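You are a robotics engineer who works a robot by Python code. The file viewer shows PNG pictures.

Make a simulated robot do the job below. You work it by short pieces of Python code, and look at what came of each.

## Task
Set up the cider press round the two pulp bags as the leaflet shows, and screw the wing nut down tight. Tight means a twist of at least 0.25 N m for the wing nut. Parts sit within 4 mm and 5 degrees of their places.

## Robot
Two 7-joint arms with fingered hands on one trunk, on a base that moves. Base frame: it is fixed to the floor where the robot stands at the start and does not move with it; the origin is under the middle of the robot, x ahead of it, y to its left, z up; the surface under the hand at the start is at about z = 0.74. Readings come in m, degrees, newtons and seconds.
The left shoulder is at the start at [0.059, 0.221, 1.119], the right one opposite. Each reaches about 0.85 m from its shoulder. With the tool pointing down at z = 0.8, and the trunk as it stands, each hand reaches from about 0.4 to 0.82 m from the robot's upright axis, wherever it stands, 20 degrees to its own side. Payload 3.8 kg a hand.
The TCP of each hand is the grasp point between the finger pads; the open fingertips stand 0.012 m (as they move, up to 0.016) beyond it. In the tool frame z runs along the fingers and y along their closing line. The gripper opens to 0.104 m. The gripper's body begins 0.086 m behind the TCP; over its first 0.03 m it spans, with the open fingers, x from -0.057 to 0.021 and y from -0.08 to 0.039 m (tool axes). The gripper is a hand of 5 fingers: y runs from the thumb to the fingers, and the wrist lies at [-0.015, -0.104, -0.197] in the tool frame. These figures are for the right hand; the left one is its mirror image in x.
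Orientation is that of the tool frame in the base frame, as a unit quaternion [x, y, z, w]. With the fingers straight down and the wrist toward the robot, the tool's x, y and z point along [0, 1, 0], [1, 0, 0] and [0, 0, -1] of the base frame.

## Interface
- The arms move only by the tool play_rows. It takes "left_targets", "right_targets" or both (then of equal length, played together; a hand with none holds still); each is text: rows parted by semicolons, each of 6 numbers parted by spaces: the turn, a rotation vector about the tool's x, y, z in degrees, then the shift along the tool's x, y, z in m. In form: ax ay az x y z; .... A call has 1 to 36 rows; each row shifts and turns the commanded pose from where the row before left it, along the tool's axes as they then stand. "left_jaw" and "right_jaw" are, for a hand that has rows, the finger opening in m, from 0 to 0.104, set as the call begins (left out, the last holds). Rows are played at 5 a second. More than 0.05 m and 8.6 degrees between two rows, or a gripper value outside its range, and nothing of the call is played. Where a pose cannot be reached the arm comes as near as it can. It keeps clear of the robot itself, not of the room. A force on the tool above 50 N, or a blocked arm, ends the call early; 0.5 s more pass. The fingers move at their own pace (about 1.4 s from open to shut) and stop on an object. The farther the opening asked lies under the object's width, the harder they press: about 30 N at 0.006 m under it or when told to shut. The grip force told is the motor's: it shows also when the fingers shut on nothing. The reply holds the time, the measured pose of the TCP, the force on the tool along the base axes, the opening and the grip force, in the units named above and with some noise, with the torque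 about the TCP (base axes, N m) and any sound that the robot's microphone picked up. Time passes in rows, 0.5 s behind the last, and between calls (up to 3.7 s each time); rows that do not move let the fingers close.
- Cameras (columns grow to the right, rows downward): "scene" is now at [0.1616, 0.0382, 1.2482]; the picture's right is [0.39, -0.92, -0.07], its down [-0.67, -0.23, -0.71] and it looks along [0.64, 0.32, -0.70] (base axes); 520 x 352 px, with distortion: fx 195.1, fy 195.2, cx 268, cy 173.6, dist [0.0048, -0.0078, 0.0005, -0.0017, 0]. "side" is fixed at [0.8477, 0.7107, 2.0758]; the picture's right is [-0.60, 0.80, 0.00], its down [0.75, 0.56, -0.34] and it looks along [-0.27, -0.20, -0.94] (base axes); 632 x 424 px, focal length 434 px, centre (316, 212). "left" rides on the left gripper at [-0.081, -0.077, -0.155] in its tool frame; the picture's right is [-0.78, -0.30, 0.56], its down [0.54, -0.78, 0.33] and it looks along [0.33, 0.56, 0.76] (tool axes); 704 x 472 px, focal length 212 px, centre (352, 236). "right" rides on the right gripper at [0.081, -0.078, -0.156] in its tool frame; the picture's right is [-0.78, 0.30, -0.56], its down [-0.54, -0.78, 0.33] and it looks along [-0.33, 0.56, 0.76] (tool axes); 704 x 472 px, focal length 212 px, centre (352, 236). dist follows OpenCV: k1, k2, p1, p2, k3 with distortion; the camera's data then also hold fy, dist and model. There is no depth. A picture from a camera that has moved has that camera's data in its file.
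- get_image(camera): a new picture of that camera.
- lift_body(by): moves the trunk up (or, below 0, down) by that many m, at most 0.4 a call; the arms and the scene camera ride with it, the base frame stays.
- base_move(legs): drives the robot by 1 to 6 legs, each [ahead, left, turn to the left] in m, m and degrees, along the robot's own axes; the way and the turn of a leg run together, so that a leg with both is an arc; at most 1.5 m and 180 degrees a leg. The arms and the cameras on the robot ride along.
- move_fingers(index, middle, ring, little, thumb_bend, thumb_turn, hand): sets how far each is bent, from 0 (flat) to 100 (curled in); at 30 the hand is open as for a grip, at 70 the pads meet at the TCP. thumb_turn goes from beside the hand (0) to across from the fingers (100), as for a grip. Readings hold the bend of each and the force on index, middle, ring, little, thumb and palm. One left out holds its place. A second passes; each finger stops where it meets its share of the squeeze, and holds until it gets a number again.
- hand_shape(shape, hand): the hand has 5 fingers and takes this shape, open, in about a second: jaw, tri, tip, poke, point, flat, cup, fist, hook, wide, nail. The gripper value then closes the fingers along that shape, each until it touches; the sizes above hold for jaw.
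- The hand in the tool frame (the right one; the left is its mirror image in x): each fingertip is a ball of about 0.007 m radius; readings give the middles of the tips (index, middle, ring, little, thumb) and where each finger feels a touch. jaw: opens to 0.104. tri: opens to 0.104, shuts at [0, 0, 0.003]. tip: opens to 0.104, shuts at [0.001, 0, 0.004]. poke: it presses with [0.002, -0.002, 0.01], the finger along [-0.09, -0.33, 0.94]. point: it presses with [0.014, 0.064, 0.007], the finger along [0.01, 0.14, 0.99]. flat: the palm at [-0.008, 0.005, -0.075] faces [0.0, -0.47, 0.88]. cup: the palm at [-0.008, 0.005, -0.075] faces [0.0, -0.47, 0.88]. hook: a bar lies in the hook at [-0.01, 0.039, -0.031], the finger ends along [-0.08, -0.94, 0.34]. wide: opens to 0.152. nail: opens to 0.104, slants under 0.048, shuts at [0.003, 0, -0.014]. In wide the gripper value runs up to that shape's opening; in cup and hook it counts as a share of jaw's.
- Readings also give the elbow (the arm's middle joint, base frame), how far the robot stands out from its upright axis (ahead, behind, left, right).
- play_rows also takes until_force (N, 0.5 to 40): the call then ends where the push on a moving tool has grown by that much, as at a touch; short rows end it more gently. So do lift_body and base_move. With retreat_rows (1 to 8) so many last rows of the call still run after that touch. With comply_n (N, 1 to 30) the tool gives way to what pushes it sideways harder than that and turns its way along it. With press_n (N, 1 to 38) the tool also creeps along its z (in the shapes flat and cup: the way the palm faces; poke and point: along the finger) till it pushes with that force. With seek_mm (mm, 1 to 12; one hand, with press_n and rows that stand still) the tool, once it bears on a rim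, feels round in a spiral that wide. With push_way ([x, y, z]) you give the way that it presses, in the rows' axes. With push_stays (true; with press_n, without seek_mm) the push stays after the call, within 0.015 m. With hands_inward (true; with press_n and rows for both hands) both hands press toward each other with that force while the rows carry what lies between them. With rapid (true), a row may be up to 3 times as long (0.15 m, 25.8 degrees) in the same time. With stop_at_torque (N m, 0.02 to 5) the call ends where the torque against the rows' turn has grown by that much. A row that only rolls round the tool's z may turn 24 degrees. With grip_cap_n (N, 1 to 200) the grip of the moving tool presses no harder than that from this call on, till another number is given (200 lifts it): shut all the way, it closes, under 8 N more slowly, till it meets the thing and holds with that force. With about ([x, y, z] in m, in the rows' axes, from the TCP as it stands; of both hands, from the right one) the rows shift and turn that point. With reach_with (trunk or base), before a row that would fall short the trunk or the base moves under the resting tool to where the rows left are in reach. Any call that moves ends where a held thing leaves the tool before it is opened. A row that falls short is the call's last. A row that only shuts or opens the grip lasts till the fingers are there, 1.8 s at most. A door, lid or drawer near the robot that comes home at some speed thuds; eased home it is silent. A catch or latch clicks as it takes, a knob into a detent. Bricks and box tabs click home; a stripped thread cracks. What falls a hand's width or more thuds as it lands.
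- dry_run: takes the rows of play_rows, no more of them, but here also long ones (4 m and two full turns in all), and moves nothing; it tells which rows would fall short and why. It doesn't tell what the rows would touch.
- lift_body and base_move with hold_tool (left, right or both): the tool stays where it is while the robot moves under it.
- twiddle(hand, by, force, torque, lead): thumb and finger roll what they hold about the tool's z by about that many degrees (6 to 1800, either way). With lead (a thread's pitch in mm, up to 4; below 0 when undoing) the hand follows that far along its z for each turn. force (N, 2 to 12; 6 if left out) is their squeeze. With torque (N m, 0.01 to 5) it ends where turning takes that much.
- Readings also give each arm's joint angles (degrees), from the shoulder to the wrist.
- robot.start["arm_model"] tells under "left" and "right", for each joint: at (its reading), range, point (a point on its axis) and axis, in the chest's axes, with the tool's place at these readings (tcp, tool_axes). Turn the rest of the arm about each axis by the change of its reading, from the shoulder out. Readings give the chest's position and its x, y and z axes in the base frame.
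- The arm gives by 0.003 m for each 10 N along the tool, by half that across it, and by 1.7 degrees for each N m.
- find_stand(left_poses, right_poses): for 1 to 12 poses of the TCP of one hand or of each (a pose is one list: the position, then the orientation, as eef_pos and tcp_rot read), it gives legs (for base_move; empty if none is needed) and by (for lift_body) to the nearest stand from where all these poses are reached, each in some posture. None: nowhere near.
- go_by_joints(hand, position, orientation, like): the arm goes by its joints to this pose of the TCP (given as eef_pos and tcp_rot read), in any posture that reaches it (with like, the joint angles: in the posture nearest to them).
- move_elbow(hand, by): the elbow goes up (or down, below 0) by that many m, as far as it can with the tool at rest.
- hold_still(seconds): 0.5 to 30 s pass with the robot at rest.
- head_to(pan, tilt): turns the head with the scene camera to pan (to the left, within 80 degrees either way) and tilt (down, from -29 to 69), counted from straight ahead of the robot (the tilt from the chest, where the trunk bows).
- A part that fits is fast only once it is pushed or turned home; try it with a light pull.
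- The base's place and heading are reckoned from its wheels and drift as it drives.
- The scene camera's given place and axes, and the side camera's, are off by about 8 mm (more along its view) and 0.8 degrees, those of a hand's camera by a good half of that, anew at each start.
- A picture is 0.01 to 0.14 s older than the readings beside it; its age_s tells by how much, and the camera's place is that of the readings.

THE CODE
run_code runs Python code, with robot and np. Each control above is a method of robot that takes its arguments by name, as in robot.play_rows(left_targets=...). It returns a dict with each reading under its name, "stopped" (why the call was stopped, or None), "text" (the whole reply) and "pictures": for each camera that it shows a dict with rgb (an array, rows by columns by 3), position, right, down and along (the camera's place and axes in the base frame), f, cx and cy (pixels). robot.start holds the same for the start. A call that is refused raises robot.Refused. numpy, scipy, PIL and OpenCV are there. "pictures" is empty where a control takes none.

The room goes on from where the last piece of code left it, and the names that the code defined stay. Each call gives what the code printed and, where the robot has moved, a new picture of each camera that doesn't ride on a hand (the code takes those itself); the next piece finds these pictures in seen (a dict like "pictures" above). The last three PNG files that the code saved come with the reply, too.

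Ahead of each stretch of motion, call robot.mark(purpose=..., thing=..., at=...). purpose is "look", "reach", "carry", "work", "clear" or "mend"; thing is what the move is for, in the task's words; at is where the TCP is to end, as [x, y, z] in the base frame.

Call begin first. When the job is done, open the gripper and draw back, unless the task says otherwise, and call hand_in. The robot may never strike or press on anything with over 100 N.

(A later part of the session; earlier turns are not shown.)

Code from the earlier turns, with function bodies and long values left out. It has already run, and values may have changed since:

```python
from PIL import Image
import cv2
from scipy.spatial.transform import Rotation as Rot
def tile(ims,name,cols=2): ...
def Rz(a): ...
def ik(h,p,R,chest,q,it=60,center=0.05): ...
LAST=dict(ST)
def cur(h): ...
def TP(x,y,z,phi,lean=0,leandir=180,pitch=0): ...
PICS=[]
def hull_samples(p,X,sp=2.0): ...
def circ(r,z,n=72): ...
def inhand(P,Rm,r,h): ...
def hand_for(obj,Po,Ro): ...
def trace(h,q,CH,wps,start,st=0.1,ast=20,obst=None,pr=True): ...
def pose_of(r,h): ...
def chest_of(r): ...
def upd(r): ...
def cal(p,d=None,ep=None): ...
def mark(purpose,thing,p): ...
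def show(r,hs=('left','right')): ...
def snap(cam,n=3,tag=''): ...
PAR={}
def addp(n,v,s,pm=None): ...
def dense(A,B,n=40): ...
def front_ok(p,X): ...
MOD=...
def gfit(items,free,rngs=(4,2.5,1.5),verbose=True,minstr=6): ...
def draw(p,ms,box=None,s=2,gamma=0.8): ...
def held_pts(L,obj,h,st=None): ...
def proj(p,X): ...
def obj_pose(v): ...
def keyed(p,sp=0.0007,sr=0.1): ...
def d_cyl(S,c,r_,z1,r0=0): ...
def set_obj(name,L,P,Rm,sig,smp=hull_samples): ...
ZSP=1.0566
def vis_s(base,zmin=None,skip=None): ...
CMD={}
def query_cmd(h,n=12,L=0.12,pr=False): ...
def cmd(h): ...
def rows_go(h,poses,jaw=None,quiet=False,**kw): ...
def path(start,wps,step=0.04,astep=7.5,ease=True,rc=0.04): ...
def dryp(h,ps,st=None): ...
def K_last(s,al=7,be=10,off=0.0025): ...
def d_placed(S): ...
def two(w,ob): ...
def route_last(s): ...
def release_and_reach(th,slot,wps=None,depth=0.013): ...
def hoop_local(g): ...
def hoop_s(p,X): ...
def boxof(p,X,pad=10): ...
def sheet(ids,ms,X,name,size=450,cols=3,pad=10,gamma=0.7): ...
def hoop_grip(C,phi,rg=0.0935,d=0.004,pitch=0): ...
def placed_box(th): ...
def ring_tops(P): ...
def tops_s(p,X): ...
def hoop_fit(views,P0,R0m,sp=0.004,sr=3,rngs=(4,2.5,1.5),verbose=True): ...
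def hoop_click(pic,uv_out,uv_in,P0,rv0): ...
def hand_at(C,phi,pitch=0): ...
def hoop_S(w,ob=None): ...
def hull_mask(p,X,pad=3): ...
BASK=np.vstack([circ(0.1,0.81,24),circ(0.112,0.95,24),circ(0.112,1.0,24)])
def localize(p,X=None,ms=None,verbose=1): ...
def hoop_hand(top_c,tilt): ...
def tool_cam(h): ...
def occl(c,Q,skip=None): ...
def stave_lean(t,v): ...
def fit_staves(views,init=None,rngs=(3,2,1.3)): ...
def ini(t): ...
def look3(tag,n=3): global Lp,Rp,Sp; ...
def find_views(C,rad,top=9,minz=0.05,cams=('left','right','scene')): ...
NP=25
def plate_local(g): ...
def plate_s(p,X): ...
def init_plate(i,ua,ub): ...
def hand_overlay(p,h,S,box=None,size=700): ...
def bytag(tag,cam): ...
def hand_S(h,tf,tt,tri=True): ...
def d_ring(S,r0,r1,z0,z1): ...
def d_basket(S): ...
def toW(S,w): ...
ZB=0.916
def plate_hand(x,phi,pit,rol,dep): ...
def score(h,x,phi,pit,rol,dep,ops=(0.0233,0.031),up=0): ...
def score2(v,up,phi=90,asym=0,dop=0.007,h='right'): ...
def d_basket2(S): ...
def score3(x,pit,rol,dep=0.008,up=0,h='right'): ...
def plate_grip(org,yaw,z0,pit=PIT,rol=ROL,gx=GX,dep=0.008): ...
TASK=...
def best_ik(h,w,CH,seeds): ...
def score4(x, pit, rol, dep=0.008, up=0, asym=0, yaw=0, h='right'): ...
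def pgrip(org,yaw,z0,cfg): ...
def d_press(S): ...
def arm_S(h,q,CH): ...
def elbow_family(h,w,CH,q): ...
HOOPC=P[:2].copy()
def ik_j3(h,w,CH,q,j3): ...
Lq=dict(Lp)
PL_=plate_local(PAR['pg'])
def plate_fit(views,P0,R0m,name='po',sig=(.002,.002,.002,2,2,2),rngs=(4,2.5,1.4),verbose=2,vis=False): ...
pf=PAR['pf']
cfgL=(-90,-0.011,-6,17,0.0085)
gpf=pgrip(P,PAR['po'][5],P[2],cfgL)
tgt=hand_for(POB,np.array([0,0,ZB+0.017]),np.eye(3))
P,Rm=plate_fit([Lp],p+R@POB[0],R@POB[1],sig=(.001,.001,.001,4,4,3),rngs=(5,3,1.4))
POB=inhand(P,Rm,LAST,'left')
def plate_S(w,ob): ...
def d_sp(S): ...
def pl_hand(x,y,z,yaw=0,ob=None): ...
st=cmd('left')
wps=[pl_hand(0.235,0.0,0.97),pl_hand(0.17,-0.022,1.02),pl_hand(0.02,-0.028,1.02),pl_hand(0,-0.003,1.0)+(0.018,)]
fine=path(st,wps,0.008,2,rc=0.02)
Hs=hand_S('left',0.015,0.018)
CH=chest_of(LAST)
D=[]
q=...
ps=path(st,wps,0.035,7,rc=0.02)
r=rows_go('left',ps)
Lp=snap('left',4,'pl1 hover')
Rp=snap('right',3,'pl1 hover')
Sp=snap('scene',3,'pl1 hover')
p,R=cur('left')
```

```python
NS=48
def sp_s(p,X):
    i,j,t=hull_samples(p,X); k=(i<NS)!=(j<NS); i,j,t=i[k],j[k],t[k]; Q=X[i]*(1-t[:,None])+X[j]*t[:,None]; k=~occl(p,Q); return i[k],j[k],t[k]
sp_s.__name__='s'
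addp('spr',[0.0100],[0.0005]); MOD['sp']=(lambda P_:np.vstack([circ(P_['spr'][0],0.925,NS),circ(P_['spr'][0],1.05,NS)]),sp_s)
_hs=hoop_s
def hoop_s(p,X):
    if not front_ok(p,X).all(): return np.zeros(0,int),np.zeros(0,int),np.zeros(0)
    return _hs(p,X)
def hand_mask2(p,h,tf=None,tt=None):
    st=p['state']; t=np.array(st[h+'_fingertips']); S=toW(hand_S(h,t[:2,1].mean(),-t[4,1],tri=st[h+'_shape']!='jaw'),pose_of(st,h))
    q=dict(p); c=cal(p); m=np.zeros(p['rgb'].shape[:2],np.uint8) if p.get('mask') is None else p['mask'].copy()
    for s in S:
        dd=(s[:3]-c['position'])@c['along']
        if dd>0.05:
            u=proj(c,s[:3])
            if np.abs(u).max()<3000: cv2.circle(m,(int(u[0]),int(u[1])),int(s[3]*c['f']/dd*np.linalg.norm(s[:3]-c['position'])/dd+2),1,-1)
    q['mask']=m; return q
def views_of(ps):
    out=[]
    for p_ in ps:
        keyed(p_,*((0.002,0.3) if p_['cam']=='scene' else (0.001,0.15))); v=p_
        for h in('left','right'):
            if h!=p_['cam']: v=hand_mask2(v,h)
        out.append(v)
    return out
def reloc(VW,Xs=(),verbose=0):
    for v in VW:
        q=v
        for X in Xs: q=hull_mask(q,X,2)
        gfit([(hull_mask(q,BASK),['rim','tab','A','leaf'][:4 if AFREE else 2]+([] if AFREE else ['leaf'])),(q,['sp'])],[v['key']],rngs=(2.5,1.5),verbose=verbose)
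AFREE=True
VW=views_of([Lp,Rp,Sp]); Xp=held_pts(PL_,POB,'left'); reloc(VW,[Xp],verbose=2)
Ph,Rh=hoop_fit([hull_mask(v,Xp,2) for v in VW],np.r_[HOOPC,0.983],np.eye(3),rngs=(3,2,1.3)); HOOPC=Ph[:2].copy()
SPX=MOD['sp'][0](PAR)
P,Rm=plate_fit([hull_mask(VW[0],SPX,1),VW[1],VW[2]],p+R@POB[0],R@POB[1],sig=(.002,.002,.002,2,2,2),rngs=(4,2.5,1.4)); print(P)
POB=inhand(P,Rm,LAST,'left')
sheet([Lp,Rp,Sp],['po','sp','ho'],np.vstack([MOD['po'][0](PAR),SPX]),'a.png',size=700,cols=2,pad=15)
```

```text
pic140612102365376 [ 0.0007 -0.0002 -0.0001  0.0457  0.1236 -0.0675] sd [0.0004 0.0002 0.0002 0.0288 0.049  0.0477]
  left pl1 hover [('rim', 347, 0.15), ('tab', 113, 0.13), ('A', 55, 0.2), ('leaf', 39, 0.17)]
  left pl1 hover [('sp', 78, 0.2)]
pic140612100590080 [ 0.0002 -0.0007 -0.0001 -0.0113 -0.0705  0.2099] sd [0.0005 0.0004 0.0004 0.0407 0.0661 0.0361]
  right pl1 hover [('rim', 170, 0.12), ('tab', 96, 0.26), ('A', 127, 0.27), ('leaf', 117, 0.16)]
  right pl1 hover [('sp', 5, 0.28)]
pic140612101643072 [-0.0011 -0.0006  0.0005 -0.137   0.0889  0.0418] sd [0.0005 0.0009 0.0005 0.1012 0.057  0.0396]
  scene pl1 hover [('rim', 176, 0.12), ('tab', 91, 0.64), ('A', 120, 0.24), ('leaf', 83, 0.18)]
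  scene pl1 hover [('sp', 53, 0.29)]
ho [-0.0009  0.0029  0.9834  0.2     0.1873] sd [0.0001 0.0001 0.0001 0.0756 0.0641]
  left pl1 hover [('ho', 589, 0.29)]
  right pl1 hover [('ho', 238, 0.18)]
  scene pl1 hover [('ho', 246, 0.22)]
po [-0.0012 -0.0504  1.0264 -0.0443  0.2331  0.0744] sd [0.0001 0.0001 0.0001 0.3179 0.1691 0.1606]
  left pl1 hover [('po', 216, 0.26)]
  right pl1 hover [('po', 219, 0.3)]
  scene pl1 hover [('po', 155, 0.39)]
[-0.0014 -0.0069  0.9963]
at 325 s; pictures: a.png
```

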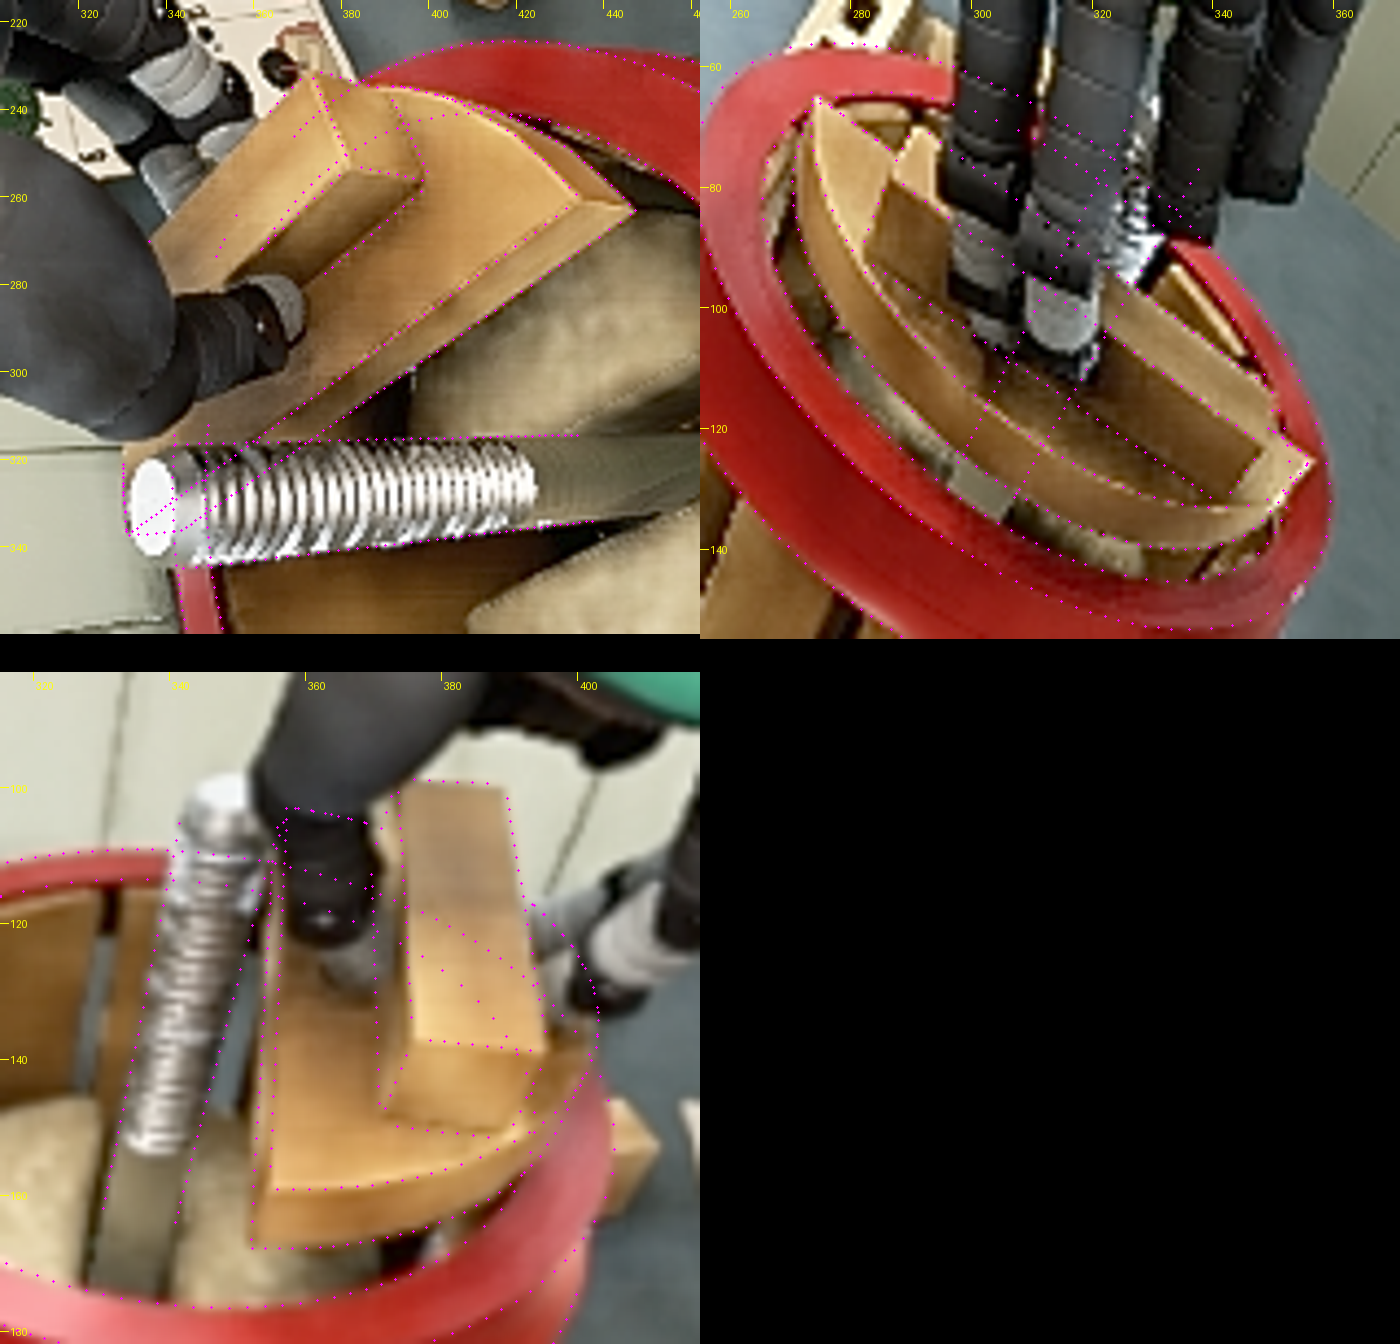

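```python
def hand_now(h):
    t=np.array(LAST[h+'_fingertips']); return t[:2,1].mean(),-t[4,1]
def clr_table(h,ob,yaw,y0,tilts=((0,0),),ups=(0.03,0.022,0.018,0.014,0.01,0.005),x0=0):
    tf,tt=hand_now(h)
    for tx,ty in tilts:
        Rm_=Rot.from_rotvec(np.radians([tx,ty,0])).as_matrix()@Rz(yaw); c0=np.array([0,-0.0435,0.008]); out=[]
        for up in ups:
            w=hand_for(ob,np.array([x0,y0,ZB+up])+Rz(yaw)@c0-Rm_@c0,Rm_); S=toW(hand_S(h,tf,tt),w); S2=toW(hand_S(h,tf,tt+0.006),w); Sp_=plate_S(w,ob)
            Sh=S-np.r_[HOOPC,0,0]
            out.append('%d:[sp %.1f/%.1f bask %.1f hoop %.1f]'%(up*1e3,d_sp(S)*1e3,d_sp(S2)*1e3,d_basket2(S)*1e3,d_basket2(Sh)*1e3))
        print((tx,ty),'plate sp %.1f'%(d_sp(Sp_)*1e3),' '.join(out))
clr_table('left',POB,0,-0.0007,tilts=((0,0),(-3,0),(0,-4),(-3,-4)))
```

```text
(0, 0) plate sp 1.8 30:[sp 7.0/4.5 bask 3.5 hoop 1.5] 22:[sp 7.0/4.5 bask 0.6 hoop -1.5] 18:[sp 6.8/4.5 bask -0.5 hoop -3.0] 14:[sp 3.2/3.2 bask -2.2 hoop -4.5] 10:[sp -0.4/-0.4 bask -3.5 hoop -5.1] 5:[sp -4.5/-4.5 bask -4.7 hoop -7.2]
(-3, 0) plate sp 1.4 30:[sp 5.4/3.1 bask 5.8 hoop 3.8] 22:[sp 5.4/3.1 bask 3.0 hoop 0.8] 18:[sp 2.5/2.5 bask 1.7 hoop -0.7] 14:[sp -1.0/-1.0 bask 0.4 hoop -1.7] 10:[sp -4.2/-4.2 bask -0.8 hoop -2.7] 5:[sp -8.3/-8.3 bask -2.1 hoop -4.5]
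(0, -4) plate sp 1.8 30:[sp 9.5/6.3 bask 2.0 hoop -0.1] 22:[sp 9.5/6.3 bask -1.1 hoop -3.3] 18:[sp 9.5/6.3 bask -2.5 hoop -4.2] 14:[sp 6.5/6.3 bask -3.8 hoop -6.2] 10:[sp 3.8/3.8 bask -5.7 hoop -7.6] 5:[sp 1.1/1.1 bask -7.0 hoop -8.5]
(-3, -4) plate sp 1.4 30:[sp 8.0/5.0 bask 4.2 hoop 2.1] 22:[sp 8.0/5.0 bask 1.2 hoop -0.8] 18:[sp 5.2/5.0 bask -0.2 hoop -1.9] 14:[sp 2.5/2.5 bask -1.4 hoop -3.6] 10:[sp 0.2/0.2 bask -3.2 hoop -5.1] 5:[sp -2.0/-2.0 bask -4.6 hoop -5.9]
at 325 s; pictures: none, as the robot has not moved
```

```python
def pl_pose(ob,x0,y0,z,yaw,tx,ty):
    Rm_=Rot.from_rotvec(np.radians([tx,ty,0])).as_matrix()@Rz(yaw); c0=np.array([0,-0.0435,0.008])
    return hand_for(ob,np.array([x0,y0,z])+Rz(yaw)@c0-Rm_@c0,Rm_)
W=[pl_pose(POB,0,-0.0028,0.994,0,-1.5,-0.5),pl_pose(POB,0,-0.0006,0.990,0,-3,-1)]+[pl_pose(POB,0,-0.0006,z,0,-3,-1) for z in np.linspace(0.985,ZB+0.0175,11)]
print(dryp('left',W))
r=rows_go('left',W,until_force=4); print(r['left_fingertips'],r['left_touch'])
def look_plate(h,ob,tag,n=3):
    global Lp,Rp,Sp,VW,HOOPC
    Lp=snap('left',n,tag); Rp=snap('right',n,tag); Sp=snap('scene',n,tag); p,R=cur(h)
    VW=views_of([Lp,Rp,Sp]); Xp=held_pts(PL_,ob,h); reloc(VW,[Xp])
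    Ph,Rh=hoop_fit([hull_mask(v,Xp[Xp[:,2]>0.975],2) if (Xp[:,2]>0.975).sum()>3 else v for v in VW],np.r_[HOOPC,0.983],np.eye(3),rngs=(3,2,1.3),verbose=False); HOOPC=Ph[:2].copy()
    P,Rm=plate_fit(VW,p+R@ob[0],R@ob[1],sig=(.002,.002,.002,2,2,2),rngs=(3,2,1.4),vis=True); print('hoop',Ph,'plate origin',P)
    sheet([Lp,Rp,Sp],['po','sp'],np.vstack([circ(0.09,0.983),SPX]),'a.png',size=700,cols=2,pad=15)
    return P,Rm
ZBAG=0.915
P,Rm=look_plate('left',POB,'pl1 low')
```

```text
every row is in reach
left T [-0.0112 -0.045   0.9664] phi -91.0 z [ 0.34  -0.123 -0.933] F [ 0.1 -0.  -1.8] M [0.01 0.03 0.  ] w 0.0189 g 14.6
   q [80.4, 43.1, -54.4, 123.2, 78.7, -67.8, -17.8] ff [6.4, 7.0, 0.0, 0.0, 13.2, 0.0] bend [64.0, 64.0, 100.0, 100.0, 61.0, 100.0] elbow [-0.149  0.368  1.005]
t 328.4 | left joints allow a turn about the tool's z of: [170.0, -160.0]
   err mm [-0.3  0.3 -0.3] deg [0.17 0.18 0.14]
[[-0.0086, 0.0147, 0.0046], [0.0079, 0.0159, 0.0045], [0.0245, -0.0052, -0.0654], [0.0367, -0.0055, -0.0702], [0.0, -0.0188, 0.003]] [[-0.0086, 0.0097, 0.0028], [0.0075, 0.0103, 0.0031], None, None, [0.0002, -0.0138, 0.0034]]
po [-0.0004 -0.0427  0.9636 -3.2014 -1.1974 -0.2747] sd [0.0003 0.0002 0.0003 0.4494 0.3413 0.2477]
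  left pl1 low [('po', 125, 0.28)]
  right pl1 low [('po', 46, 0.21)]
  scene pl1 low [('po', 46, 0.21)]
hoop [-0.      0.0009  0.9828] plate origin [ 0.0005 -0.0009  0.9312]
at 328 s; pictures: scene, side, a.png
```

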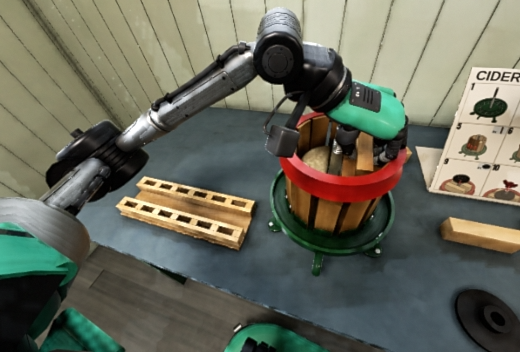

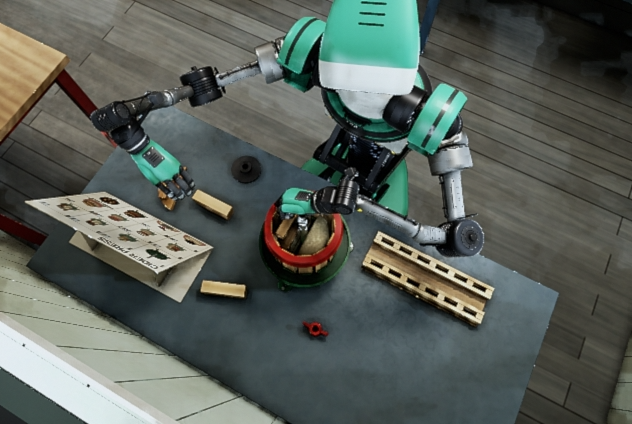

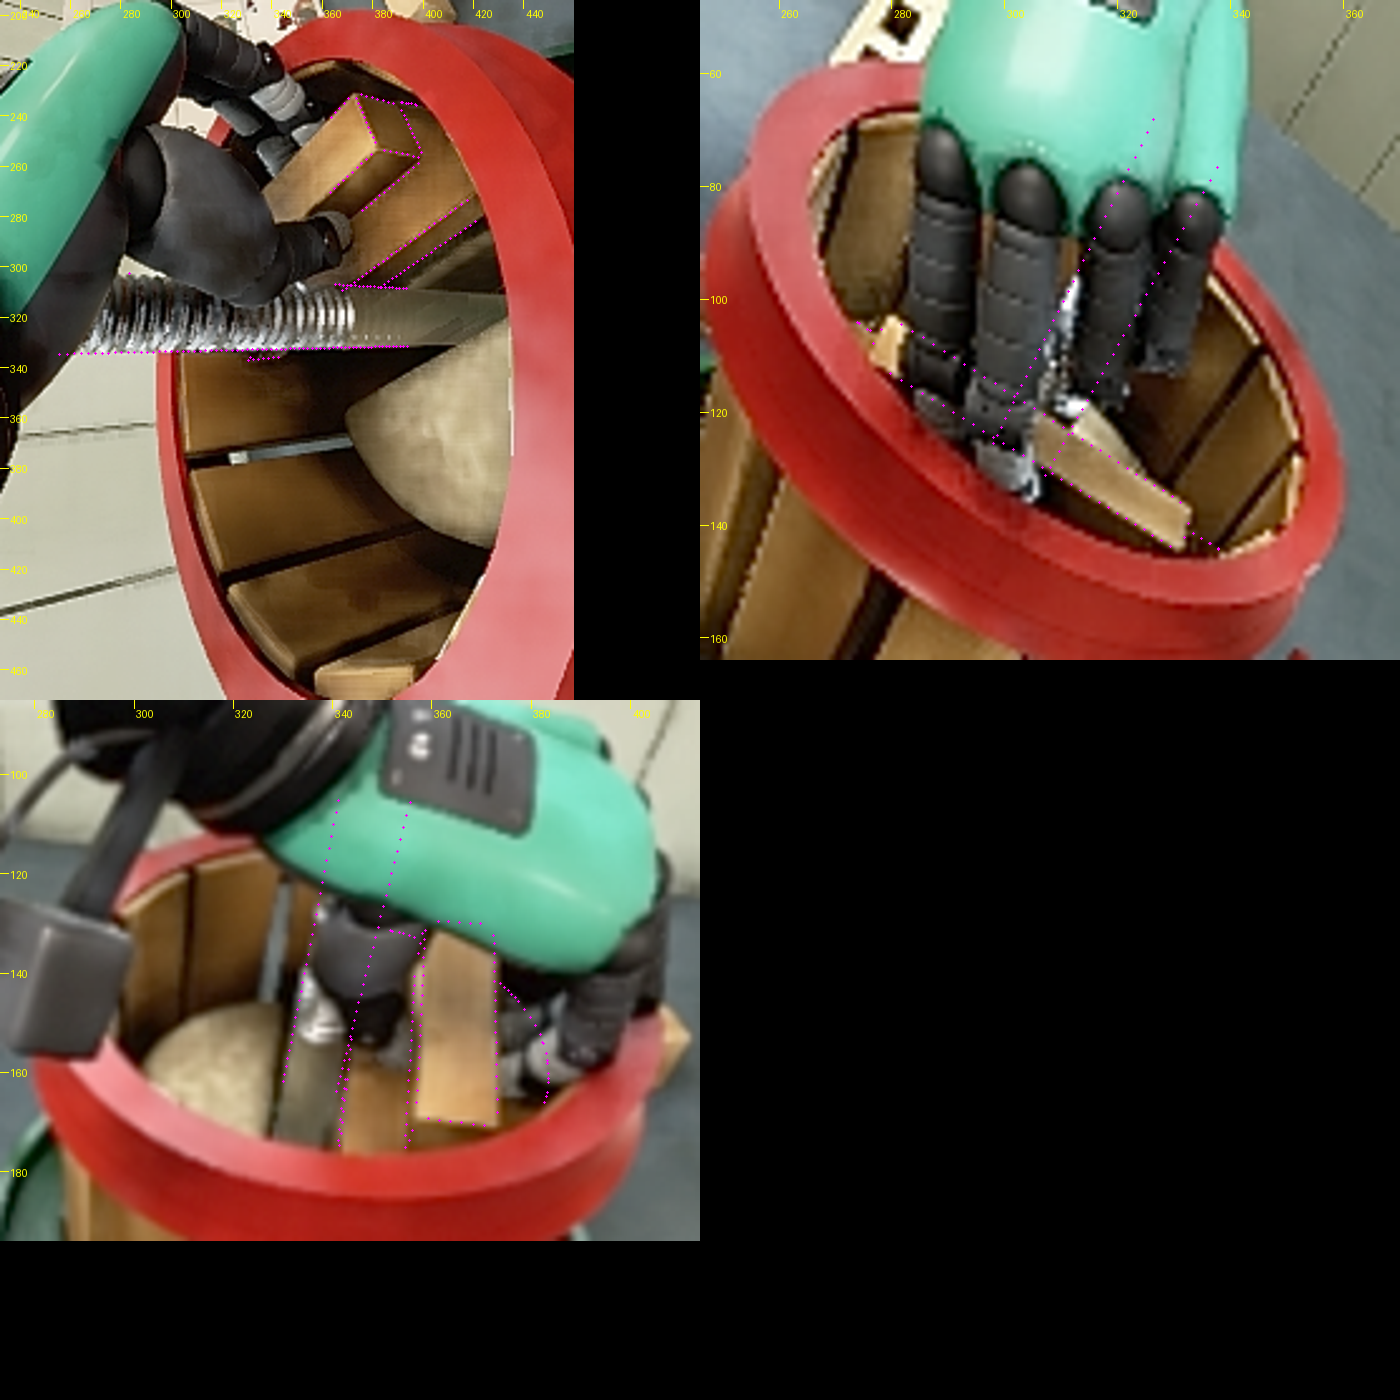

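```python
st=cmd('left'); mark('clear','half plate',st[0]+[-0.01,0.003,0.08])
r=upd(robot.move_fingers(thumb_bend=56,hand='left')); show(r,('left',)); print(r['left_fingertips'],r['left_touch'])
P,Rm=look_plate('left',inhand(np.array([0,-0.0005,ZB]),np.eye(3),LAST,'left'),'pl1 dropped')
```

```text
left T [-0.0102 -0.0456  0.9672] phi -90.9 z [ 0.341 -0.122 -0.932] F [-0.6 -0.2 -0.3] M [-0.02  0.03  0.02] w 0.0245 g 0.1
   q [80.5, 43.0, -54.3, 123.2, 78.7, -67.9, -17.8] ff [0.0, 0.3, 0.0, 0.0, 0.1, 0.0] bend [64.0, 64.0, 100.0, 100.0, 61.0, 100.0] elbow [-0.149  0.368  1.005]
t 329.7 | 
Traceback (most recent call last):
  File "code161", line 2, in <module>
    r=upd(robot.move_fingers(thumb_bend=56,hand='left')); show(r,('left',)); print(r['left_fingertips'],r['left_touch'])
                                                                                                        ~^^^^^^^^^^^^^^
KeyError: 'left_touch'
at 330 s; pictures: scene, side
```

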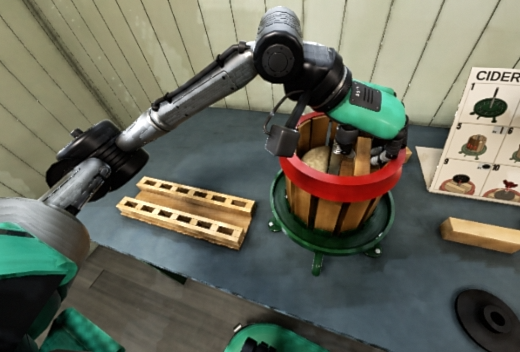

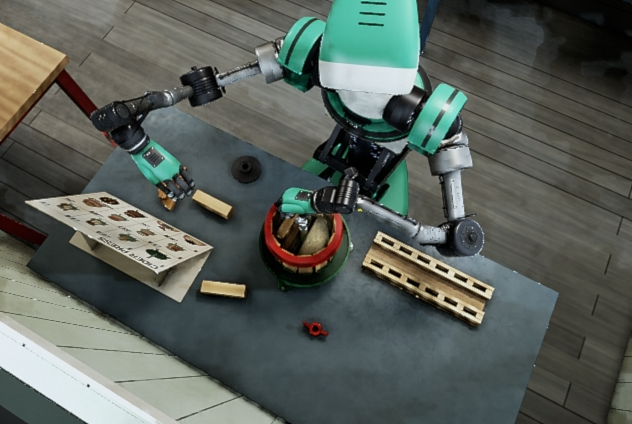

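```python
print(r['text'][:700])
P,Rm=look_plate('left',inhand(np.array([0,-0.0005,ZB]),np.eye(3),LAST,'left'),'pl1 dropped')
```

```text
time_s: 329.7
left_eef_pos: [0.5862, 0.4168, 0.9672]
left_tcp_rot: [0.98, 0.08, 0.178, 0.049]
left_contact_force: [-0.6, -0.3, -0.3]
left_mean force: [-0.84, -0.23, -0.2]
left_moment: [-0.02, 0.03, 0.02]
left_gripper_width: 0.0245
left_grip_force: 0.1
left_shape: fingers
left_bend: [64.0, 64.0, 100.0, 100.0, 61.0, 100.0]
left_finger forces: [0.0, 0.3, 0.0, 0.0, 0.1, 0.0]
left_fingertips: [[-0.0086, 0.0147, 0.0046], [0.0079, 0.0159, 0.0045], [0.0245, -0.0052, -0.0654], [0.0365, -0.0058, -0.0703], [0.0003, -0.0233, 0.0043]]
left_joint angles: [80.5, 43.0, -54.3, 123.2, 78.7, -67.9, -17.8]
left_elbow: [0.3848, 0.8032, 1.005]
right_eef_pos: [0.7042, 0.1586, 1.0744]
right_tcp_rot: [0.028, 1.0, 0.
po [-0.0023 -0.043   0.9481 -0.6907 -0.5305 -2.1935] sd [0.0005 0.0003 0.0004 0.571  0.5228 0.4237]
  left pl1 dropped [('po', 115, 0.26)]
  right pl1 dropped [('po', 14, 0.29)]
  scene pl1 dropped [('po', 46, 0.26)]
hoop [0.0001 0.0015 0.9827] plate origin [-0.0004  0.0001  0.9176]
at 330 s; pictures: a.png
```

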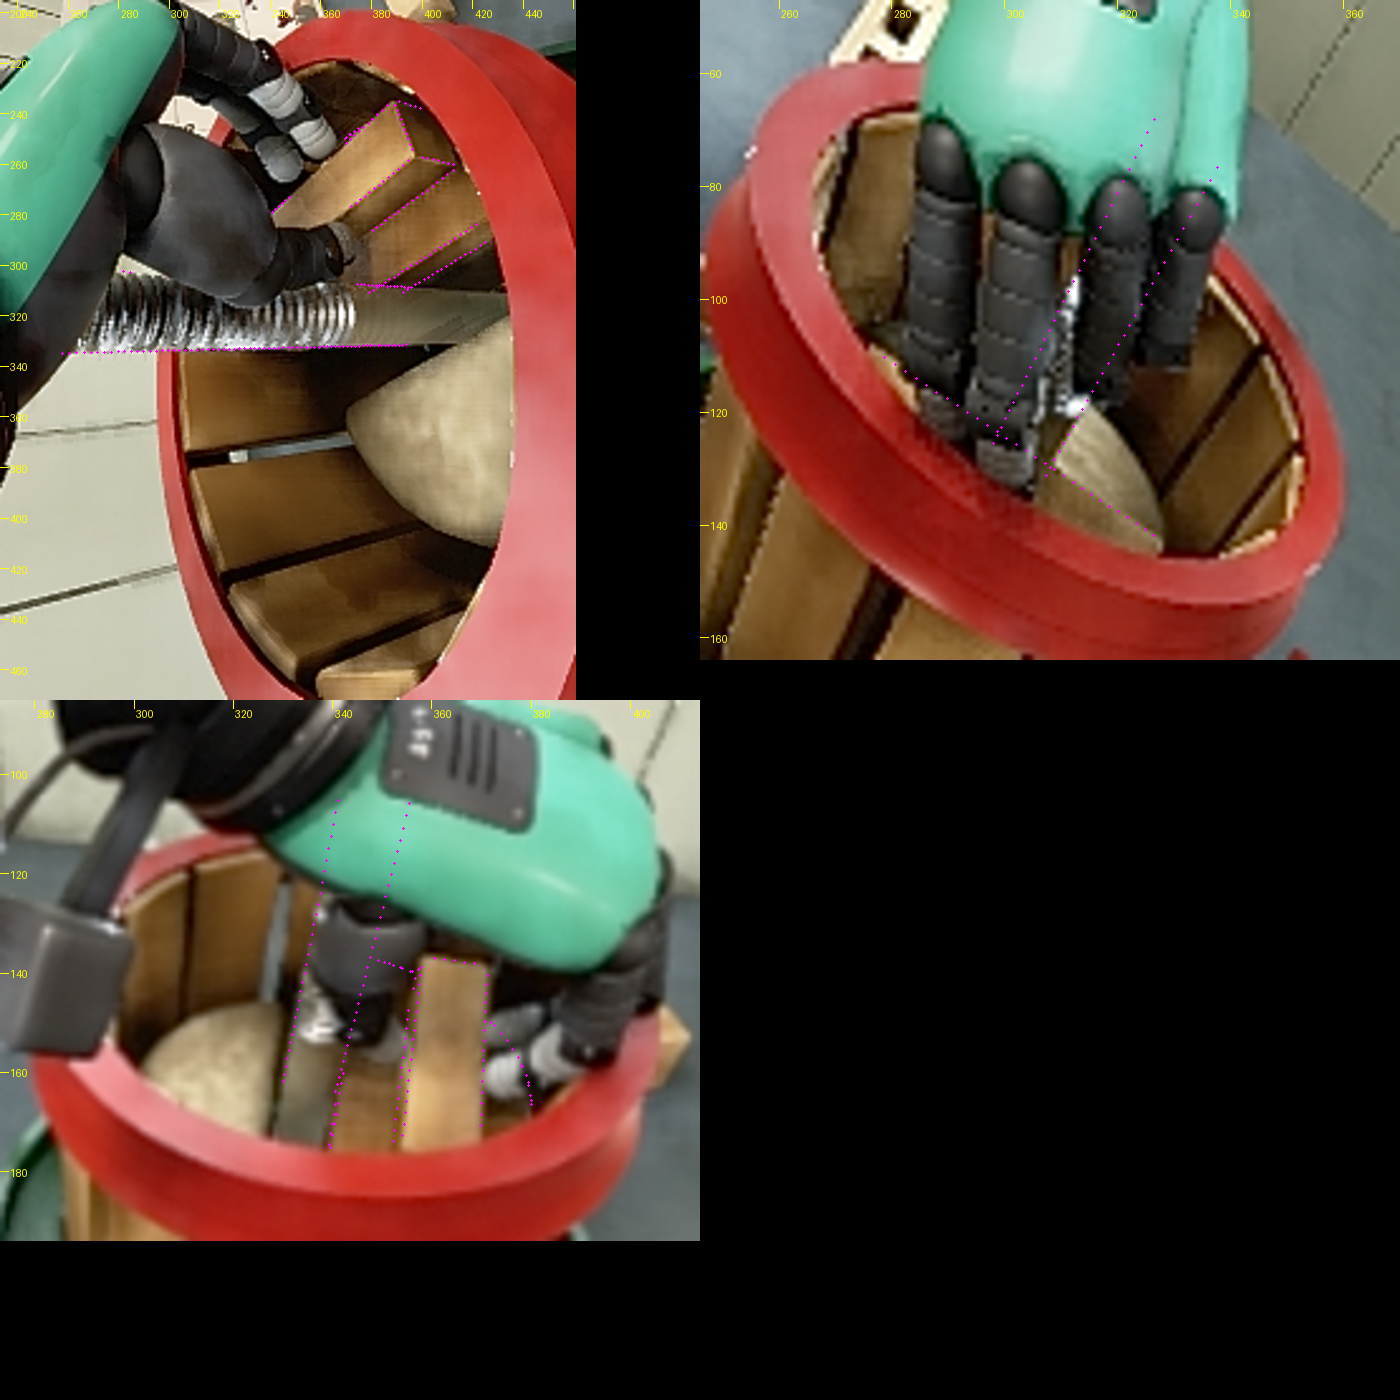

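```python
import inspect
ims=[Image.fromarray(PICS[i]['rgb'].astype(np.uint8)) for i in (169,170,171)]
tile(ims,'a.png',2)
c=find_views(np.array([0.21,-0.47,0.87]),0.15,top=6)
print(TASK.keys())
```

```text
27327 (0, 'right', 'leaflet', array([-0.09, -0.57,  1.13]))
7011 (62, 'left', 'st1in', array([-0.07, -0.04,  1.14]))
4244 (139, 'scene', 'hoop pre-place', array([-0.41, -0.01,  1.37]))
4191 (59, 'scene', '', array([-0.44, -0.01,  1.51]))
3927 (137, 'left', 'hoop pre-place', array([-0.16,  0.12,  1.2 ]))
3900 (111, 'left', 'st9in', array([-0.16,  0.11,  1.13]))
dict_keys(['pf', 'pr', 'Rhi', 'Rlo', 'Lhi', 'Llo', 'B', 'A', 'disc', 'top'])
at 330 s; pictures: a.png
```

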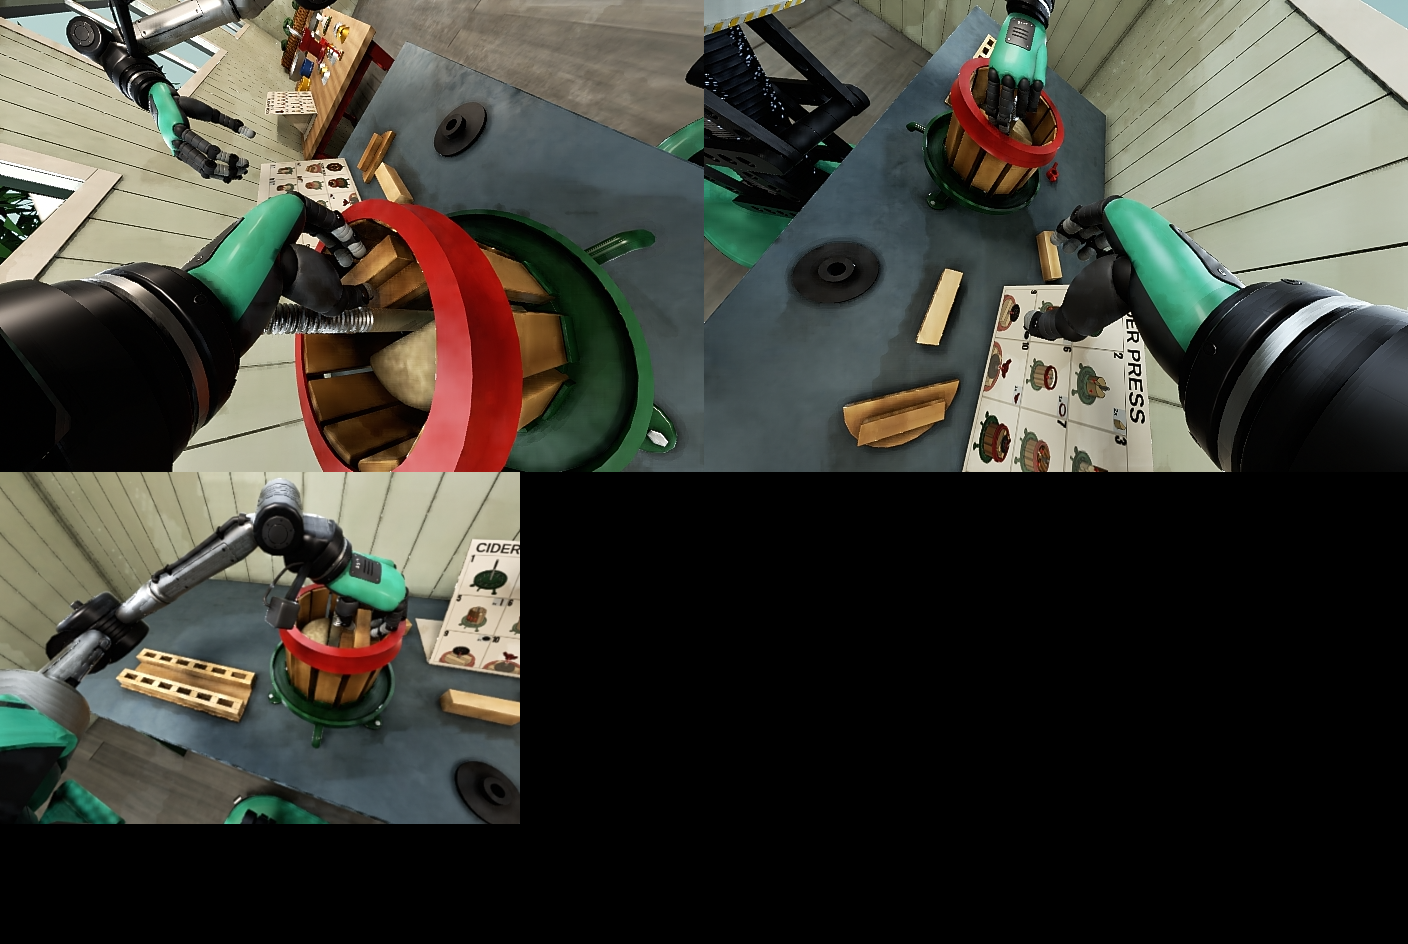

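```python
p=PICS[0]
im=Image.fromarray(p['rgb'].astype(np.uint8)).resize((1408,944),Image.BICUBIC); im.save('a.png')
print(PAR['leaf'])
```

```text
[ 0.1339 -0.2587  0.7441  0.2851  1.0045 -0.6798  1.1047]
at 330 s; pictures: a.png
```

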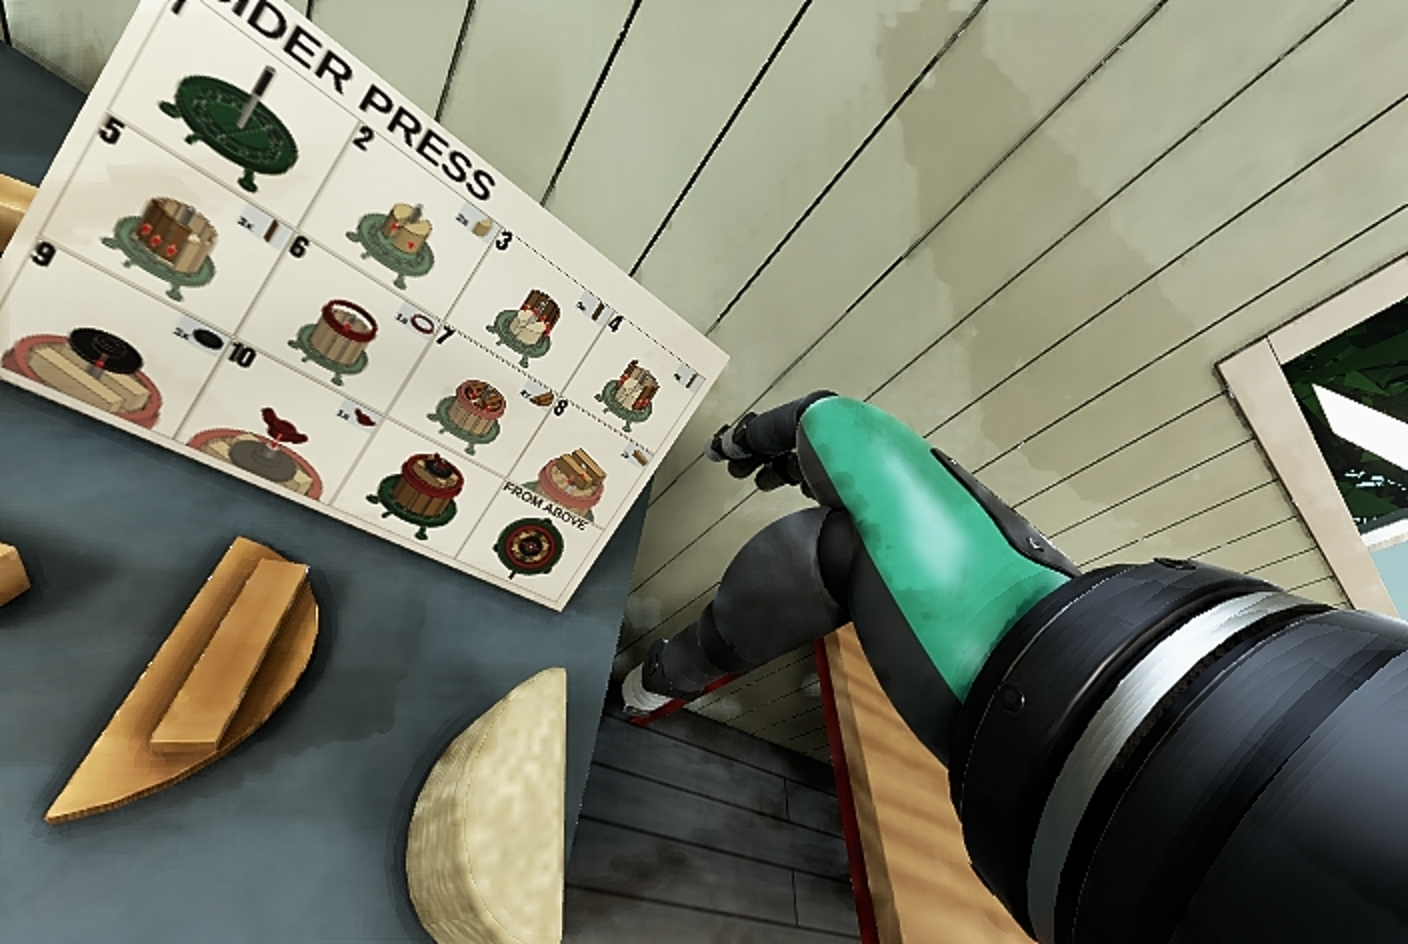

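```python
CMD.clear()
pc,Rc=query_cmd('left',pr=True); query_cmd('right',pr=True)
tf,tt=hand_now('left'); print(tf,tt)
p,R=cur('left')
for d in [(0,0,0),(-0.001,0.0005,0.005),(-0.002,0.001,0.01),(-0.004,0.002,0.02),(-0.006,0.003,0.03),(-0.01,0.004,0.05),(-0.016,0.004,0.08),(-0.02,0.004,0.11)]:
    S=toW(hand_S('left',tf,tt),(p+d,R)); print(d,'sp %.1f basket %.1f'%(d_sp(S)*1e3,d_basket2(S)*1e3))
CH=chest_of(LAST); print(CH[0], LAST['left_joint angles'], LAST['right_joint angles'])
print(LAST['left_finger forces'],LAST['left_contact_force'])
for k in ('Lhi','pr','B','A','disc','top'): print(k,TASK[k])
```

```text
cmd left 12 [-0.0114 -0.0455  0.9665] meas-cmd mm [ 1.2 -0.1  0.7] deg [0.14 0.09 0.19] res 0.1
cmd right 12 [ 0.0645 -0.3193  1.0745] meas-cmd mm [ 1.4  0.2 -0.1] deg [ 0.07  0.08 -0.02] res 0.19
0.015300000000000001 0.0233
(0, 0, 0) sp 3.0 basket 1.4
(-0.001, 0.0005, 0.005) sp 4.5 basket 3.0
(-0.002, 0.001, 0.01) sp 4.9 basket 4.7
(-0.004, 0.002, 0.02) sp 5.8 basket 11.0
(-0.006, 0.003, 0.03) sp 6.7 basket 16.6
(-0.01, 0.004, 0.05) sp 9.1 basket 29.2
(-0.016, 0.004, 0.08) sp 13.8 basket 55.3
(-0.02, 0.004, 0.11) sp 21.2 basket 84.1
[-0.4393 -0.0088  1.0865] [80.5, 43.0, -54.3, 123.2, 78.7, -67.9, -17.8] [93.5, 39.2, -31.9, 67.4, 94.3, -113.7, -50.1]
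[0.0, 0.3, 0.0, 0.0, 0.1, 0.0] [-0.6, -0.3, -0.3]
Lhi (array([-0.0234,  0.0433,  1.0336]), array([[ 0.9903,  0.0097,  0.1388],
       [-0.    , -0.9976,  0.0698],
       [ 0.1392, -0.0691, -0.9879]]))
pr (array([ 0.0482, -0.4903,  0.7733]), array([[-0.9573, -0.2646, -0.1164],
       [-0.2533,  0.9619, -0.1029],
       [ 0.1392, -0.0691, -0.9879]]))
B (array([ 0.2321, -0.1519,  0.772 ]), array([[-0.3616,  0.9323,  0.    ],
       [ 0.9323,  0.3616,  0.    ],
       [ 0.    ,  0.    , -1.    ]]))
A (array([ 0.0161, -0.3288,  0.772 ]), array([[ 0.,  1.,  0.],
       [ 1.,  0.,  0.],
       [ 0.,  0., -1.]]))
disc (array([-0.147, -0.307,  0.762]), array([[ 0.,  1.,  0.],
       [ 1.,  0.,  0.],
       [ 0.,  0., -1.]]))
top (array([0. , 0. , 1.1]), array([[ 0.,  1.,  0.],
       [ 1.,  0.,  0.],
       [ 0.,  0., -1.]]))
at 330 s; pictures: scene, side
```

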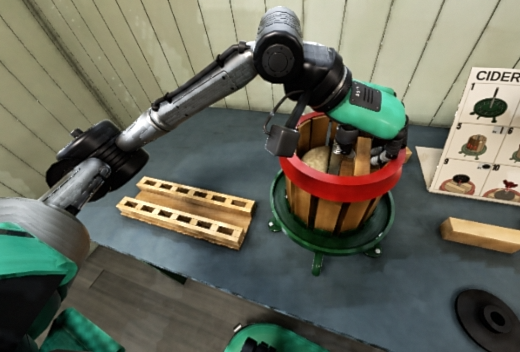

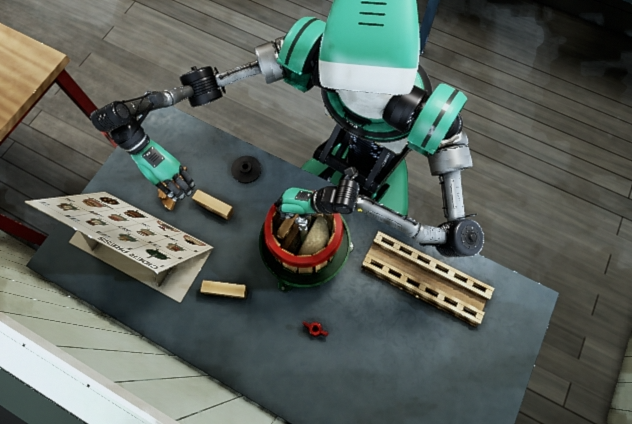

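```python
st=cmd('left'); qL=np.radians(LAST['left_joint angles'])
for park in [TP(0.12,0.2,1.05,-60),TP(0.12,0.2,1.03,-75),TP(0.15,0.18,1.02,-60)]:
    wps=[(st[0]+[-0.002,0.001,0.012],st[1],0.008),(st[0]+[-0.008,0.003,0.04],st[1],0.02),(st[0]+[-0.02,0.006,0.125],st[1],0.04),TP(0.03,0.09,1.11,-80),park]
    print(trace('left',qL,CH,wps,st,pr=False))
    ps=path(st,wps,0.04,7.5,rc=0.03)
    print(len(ps),[ (round(d_sp(toW(hand_S('left',tf,tt),w))*1e3),round(d_basket2(toW(hand_S('left',tf,tt),w))*1e3)) for w in ps])
    print(dryp('left',ps))
    q=trace('left',qL,CH,wps,st,pr=False)[0]; print(np.degrees(q).round(), d_press(arm_S('left',q,CH)).min(), arm_S('left',q,CH)[:,2].min())
    w=park; c=dict(position=w[0]+w[1]@[-0.081,-0.077,-0.155]); print('cam',c['position'],'along',w[1]@[0.33,0.56,0.76])
```

```text
(array([ 1.8195,  0.9999, -1.1035,  1.4664,  1.8253, -1.4764, -0.4421]), np.float64(0.0), 21, np.float64(0.139))
14 [(5, 2), (6, 7), (8, 16), (11, 38), (14, 73), (24, 101), (32, 115), (38, 110), (62, 113), (89, 107), (114, 95), (146, 97), (180, 112), (194, 121)]
every row is in reach
[104.  57. -63.  84. 105. -85. -25.] 0.27060440713969464 1.077790542001666
cam [0.0114 0.2262 1.205 ] along [ 0.5658 -0.32   -0.76  ]
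(array([ 1.7823,  0.9455, -1.099 ,  1.3545,  1.922 , -1.5545, -0.7386]), np.float64(0.0), 21, np.float64(0.139))
14 [(5, 2), (6, 7), (8, 17), (11, 40), (14, 75), (25, 103), (32, 114), (40, 110), (66, 112), (90, 102), (113, 87), (141, 87), (172, 102), (186, 110)]
every row is in reach
[102.  54. -63.  78. 110. -89. -42.] 0.2609788174406705 1.0777937545415561
cam [0.0218 0.2534 1.185 ] along [ 0.4637 -0.4555 -0.76  ]
(array([ 1.7735,  0.9091, -1.1205,  1.3775,  1.7741, -1.4189, -0.4755]), np.float64(0.0), 21, np.float64(0.14))
15 [(5, 2), (6, 6), (8, 16), (10, 34), (14, 67), (22, 96), (31, 116), (35, 110), (54, 112), (78, 108), (97, 92), (123, 81), (152, 85), (184, 102), (197, 112)]
every row is in reach
[102.  52. -64.  79. 102. -81. -27.] 0.24088240591035376 1.077794522444405
cam [0.0414 0.2062 1.175 ] along [ 0.5658 -0.32   -0.76  ]
at 330 s; pictures: scene, side
```

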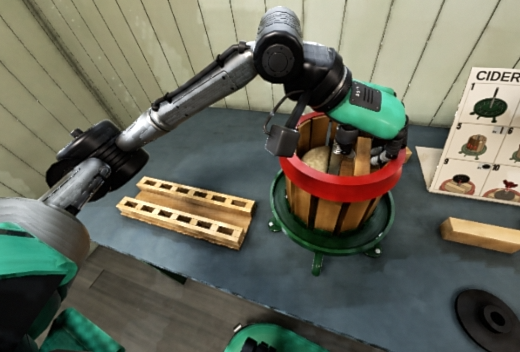

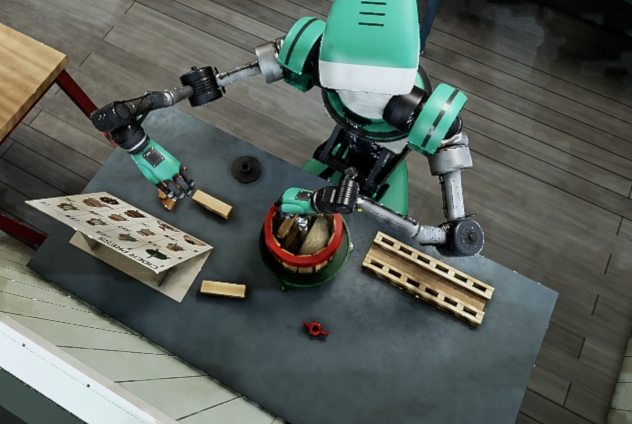

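```python
park=TP(0.15,0.17,1.06,-70)
wps=[(st[0]+[-0.002,0.001,0.012],st[1],0.008),(st[0]+[-0.008,0.003,0.04],st[1],0.02),(st[0]+[-0.018,0.006,0.12],st[1],0.04),TP(0.035,0.085,1.105,-82),park]
ps=path(st,wps,0.04,7.5,rc=0.03)
print(len(ps),[ (round(d_sp(toW(hand_S('left',tf,tt),w))*1e3),round(d_basket2(toW(hand_S('left',tf,tt),w))*1e3)) for w in ps])
d=dryp('left',ps); print(d)
if 'every row' in d:
    mark('clear','half plate',park[0])
    r=rows_go('left',ps)
    Lp=snap('left',3,'pl1 rest'); Rp=snap('right',3,'pl1 rest'); Sp=snap('scene',3,'pl1 rest')
    VW=views_of([Lp,Rp,Sp]); reloc(VW,[])
    Ph,Rh=hoop_fit(VW,np.r_[HOOPC,0.983],np.eye(3),rngs=(3,2,1.3),verbose=True)
    P,Rm=plate_fit(VW,np.array([-0.0004,0.0001,0.9176]),Rz(-2),sig=(.002,.002,.002,2,2,2),rngs=(3,2,1.4),vis=True); print('hoop',Ph,'plate origin',P)
    sheet([Lp,Rp,Sp],['po','sp'],np.vstack([circ(0.09,0.983),SPX]),'a.png',size=700,cols=2,pad=15)
```

```text
14 [(5, 2), (6, 6), (8, 16), (10, 35), (12, 69), (18, 96), (26, 112), (32, 106), (56, 108), (84, 104), (110, 95), (142, 98), (176, 112), (190, 121)]
every row is in reach
left T [0.1516 0.1717 1.0585] phi -70.4 z [-0.     0.004 -1.   ] F [1.4 0.4 0.1] M [-0.02  0.01  0.02] w 0.027 g 0.1
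   q [98.8, 41.5, -48.2, 68.6, 95.6, -96.1, -36.4] ff [0.0, 0.0, 0.0, 0.0, 0.0, 0.1] bend [64.0, 64.0, 100.0, 100.0, 58.0, 100.0] elbow [-0.132  0.365  1.08 ]
t 333.0 | left joints allow a turn about the tool's z of: [40.0, -180.0]
   err mm [ 1.6  1.7 -1.5] deg [ 0.23  0.02 -0.4 ]
ho [ 0.0003  0.0016  0.9827 -0.0753  0.1416] sd [0.0001 0.0001 0.0001 0.0708 0.0788]
  left pl1 rest [('ho', 580, 0.27)]
  right pl1 rest [('ho', 294, 0.21)]
  scene pl1 rest [('ho', 293, 0.15)]
po [-0.003  -0.0429  0.9487 -0.8238  0.1455 -2.6735] sd [0.0002 0.0002 0.0002 0.5273 0.3813 0.3427]
  left pl1 rest [('po', 282, 0.19)]
  right pl1 rest [('po', 29, 0.36)]
  scene pl1 rest [('po', 92, 0.24)]
hoop [0.0003 0.0016 0.9827] plate origin [-0.001   0.0001  0.9181]
at 333 s; pictures: scene, side, a.png
```

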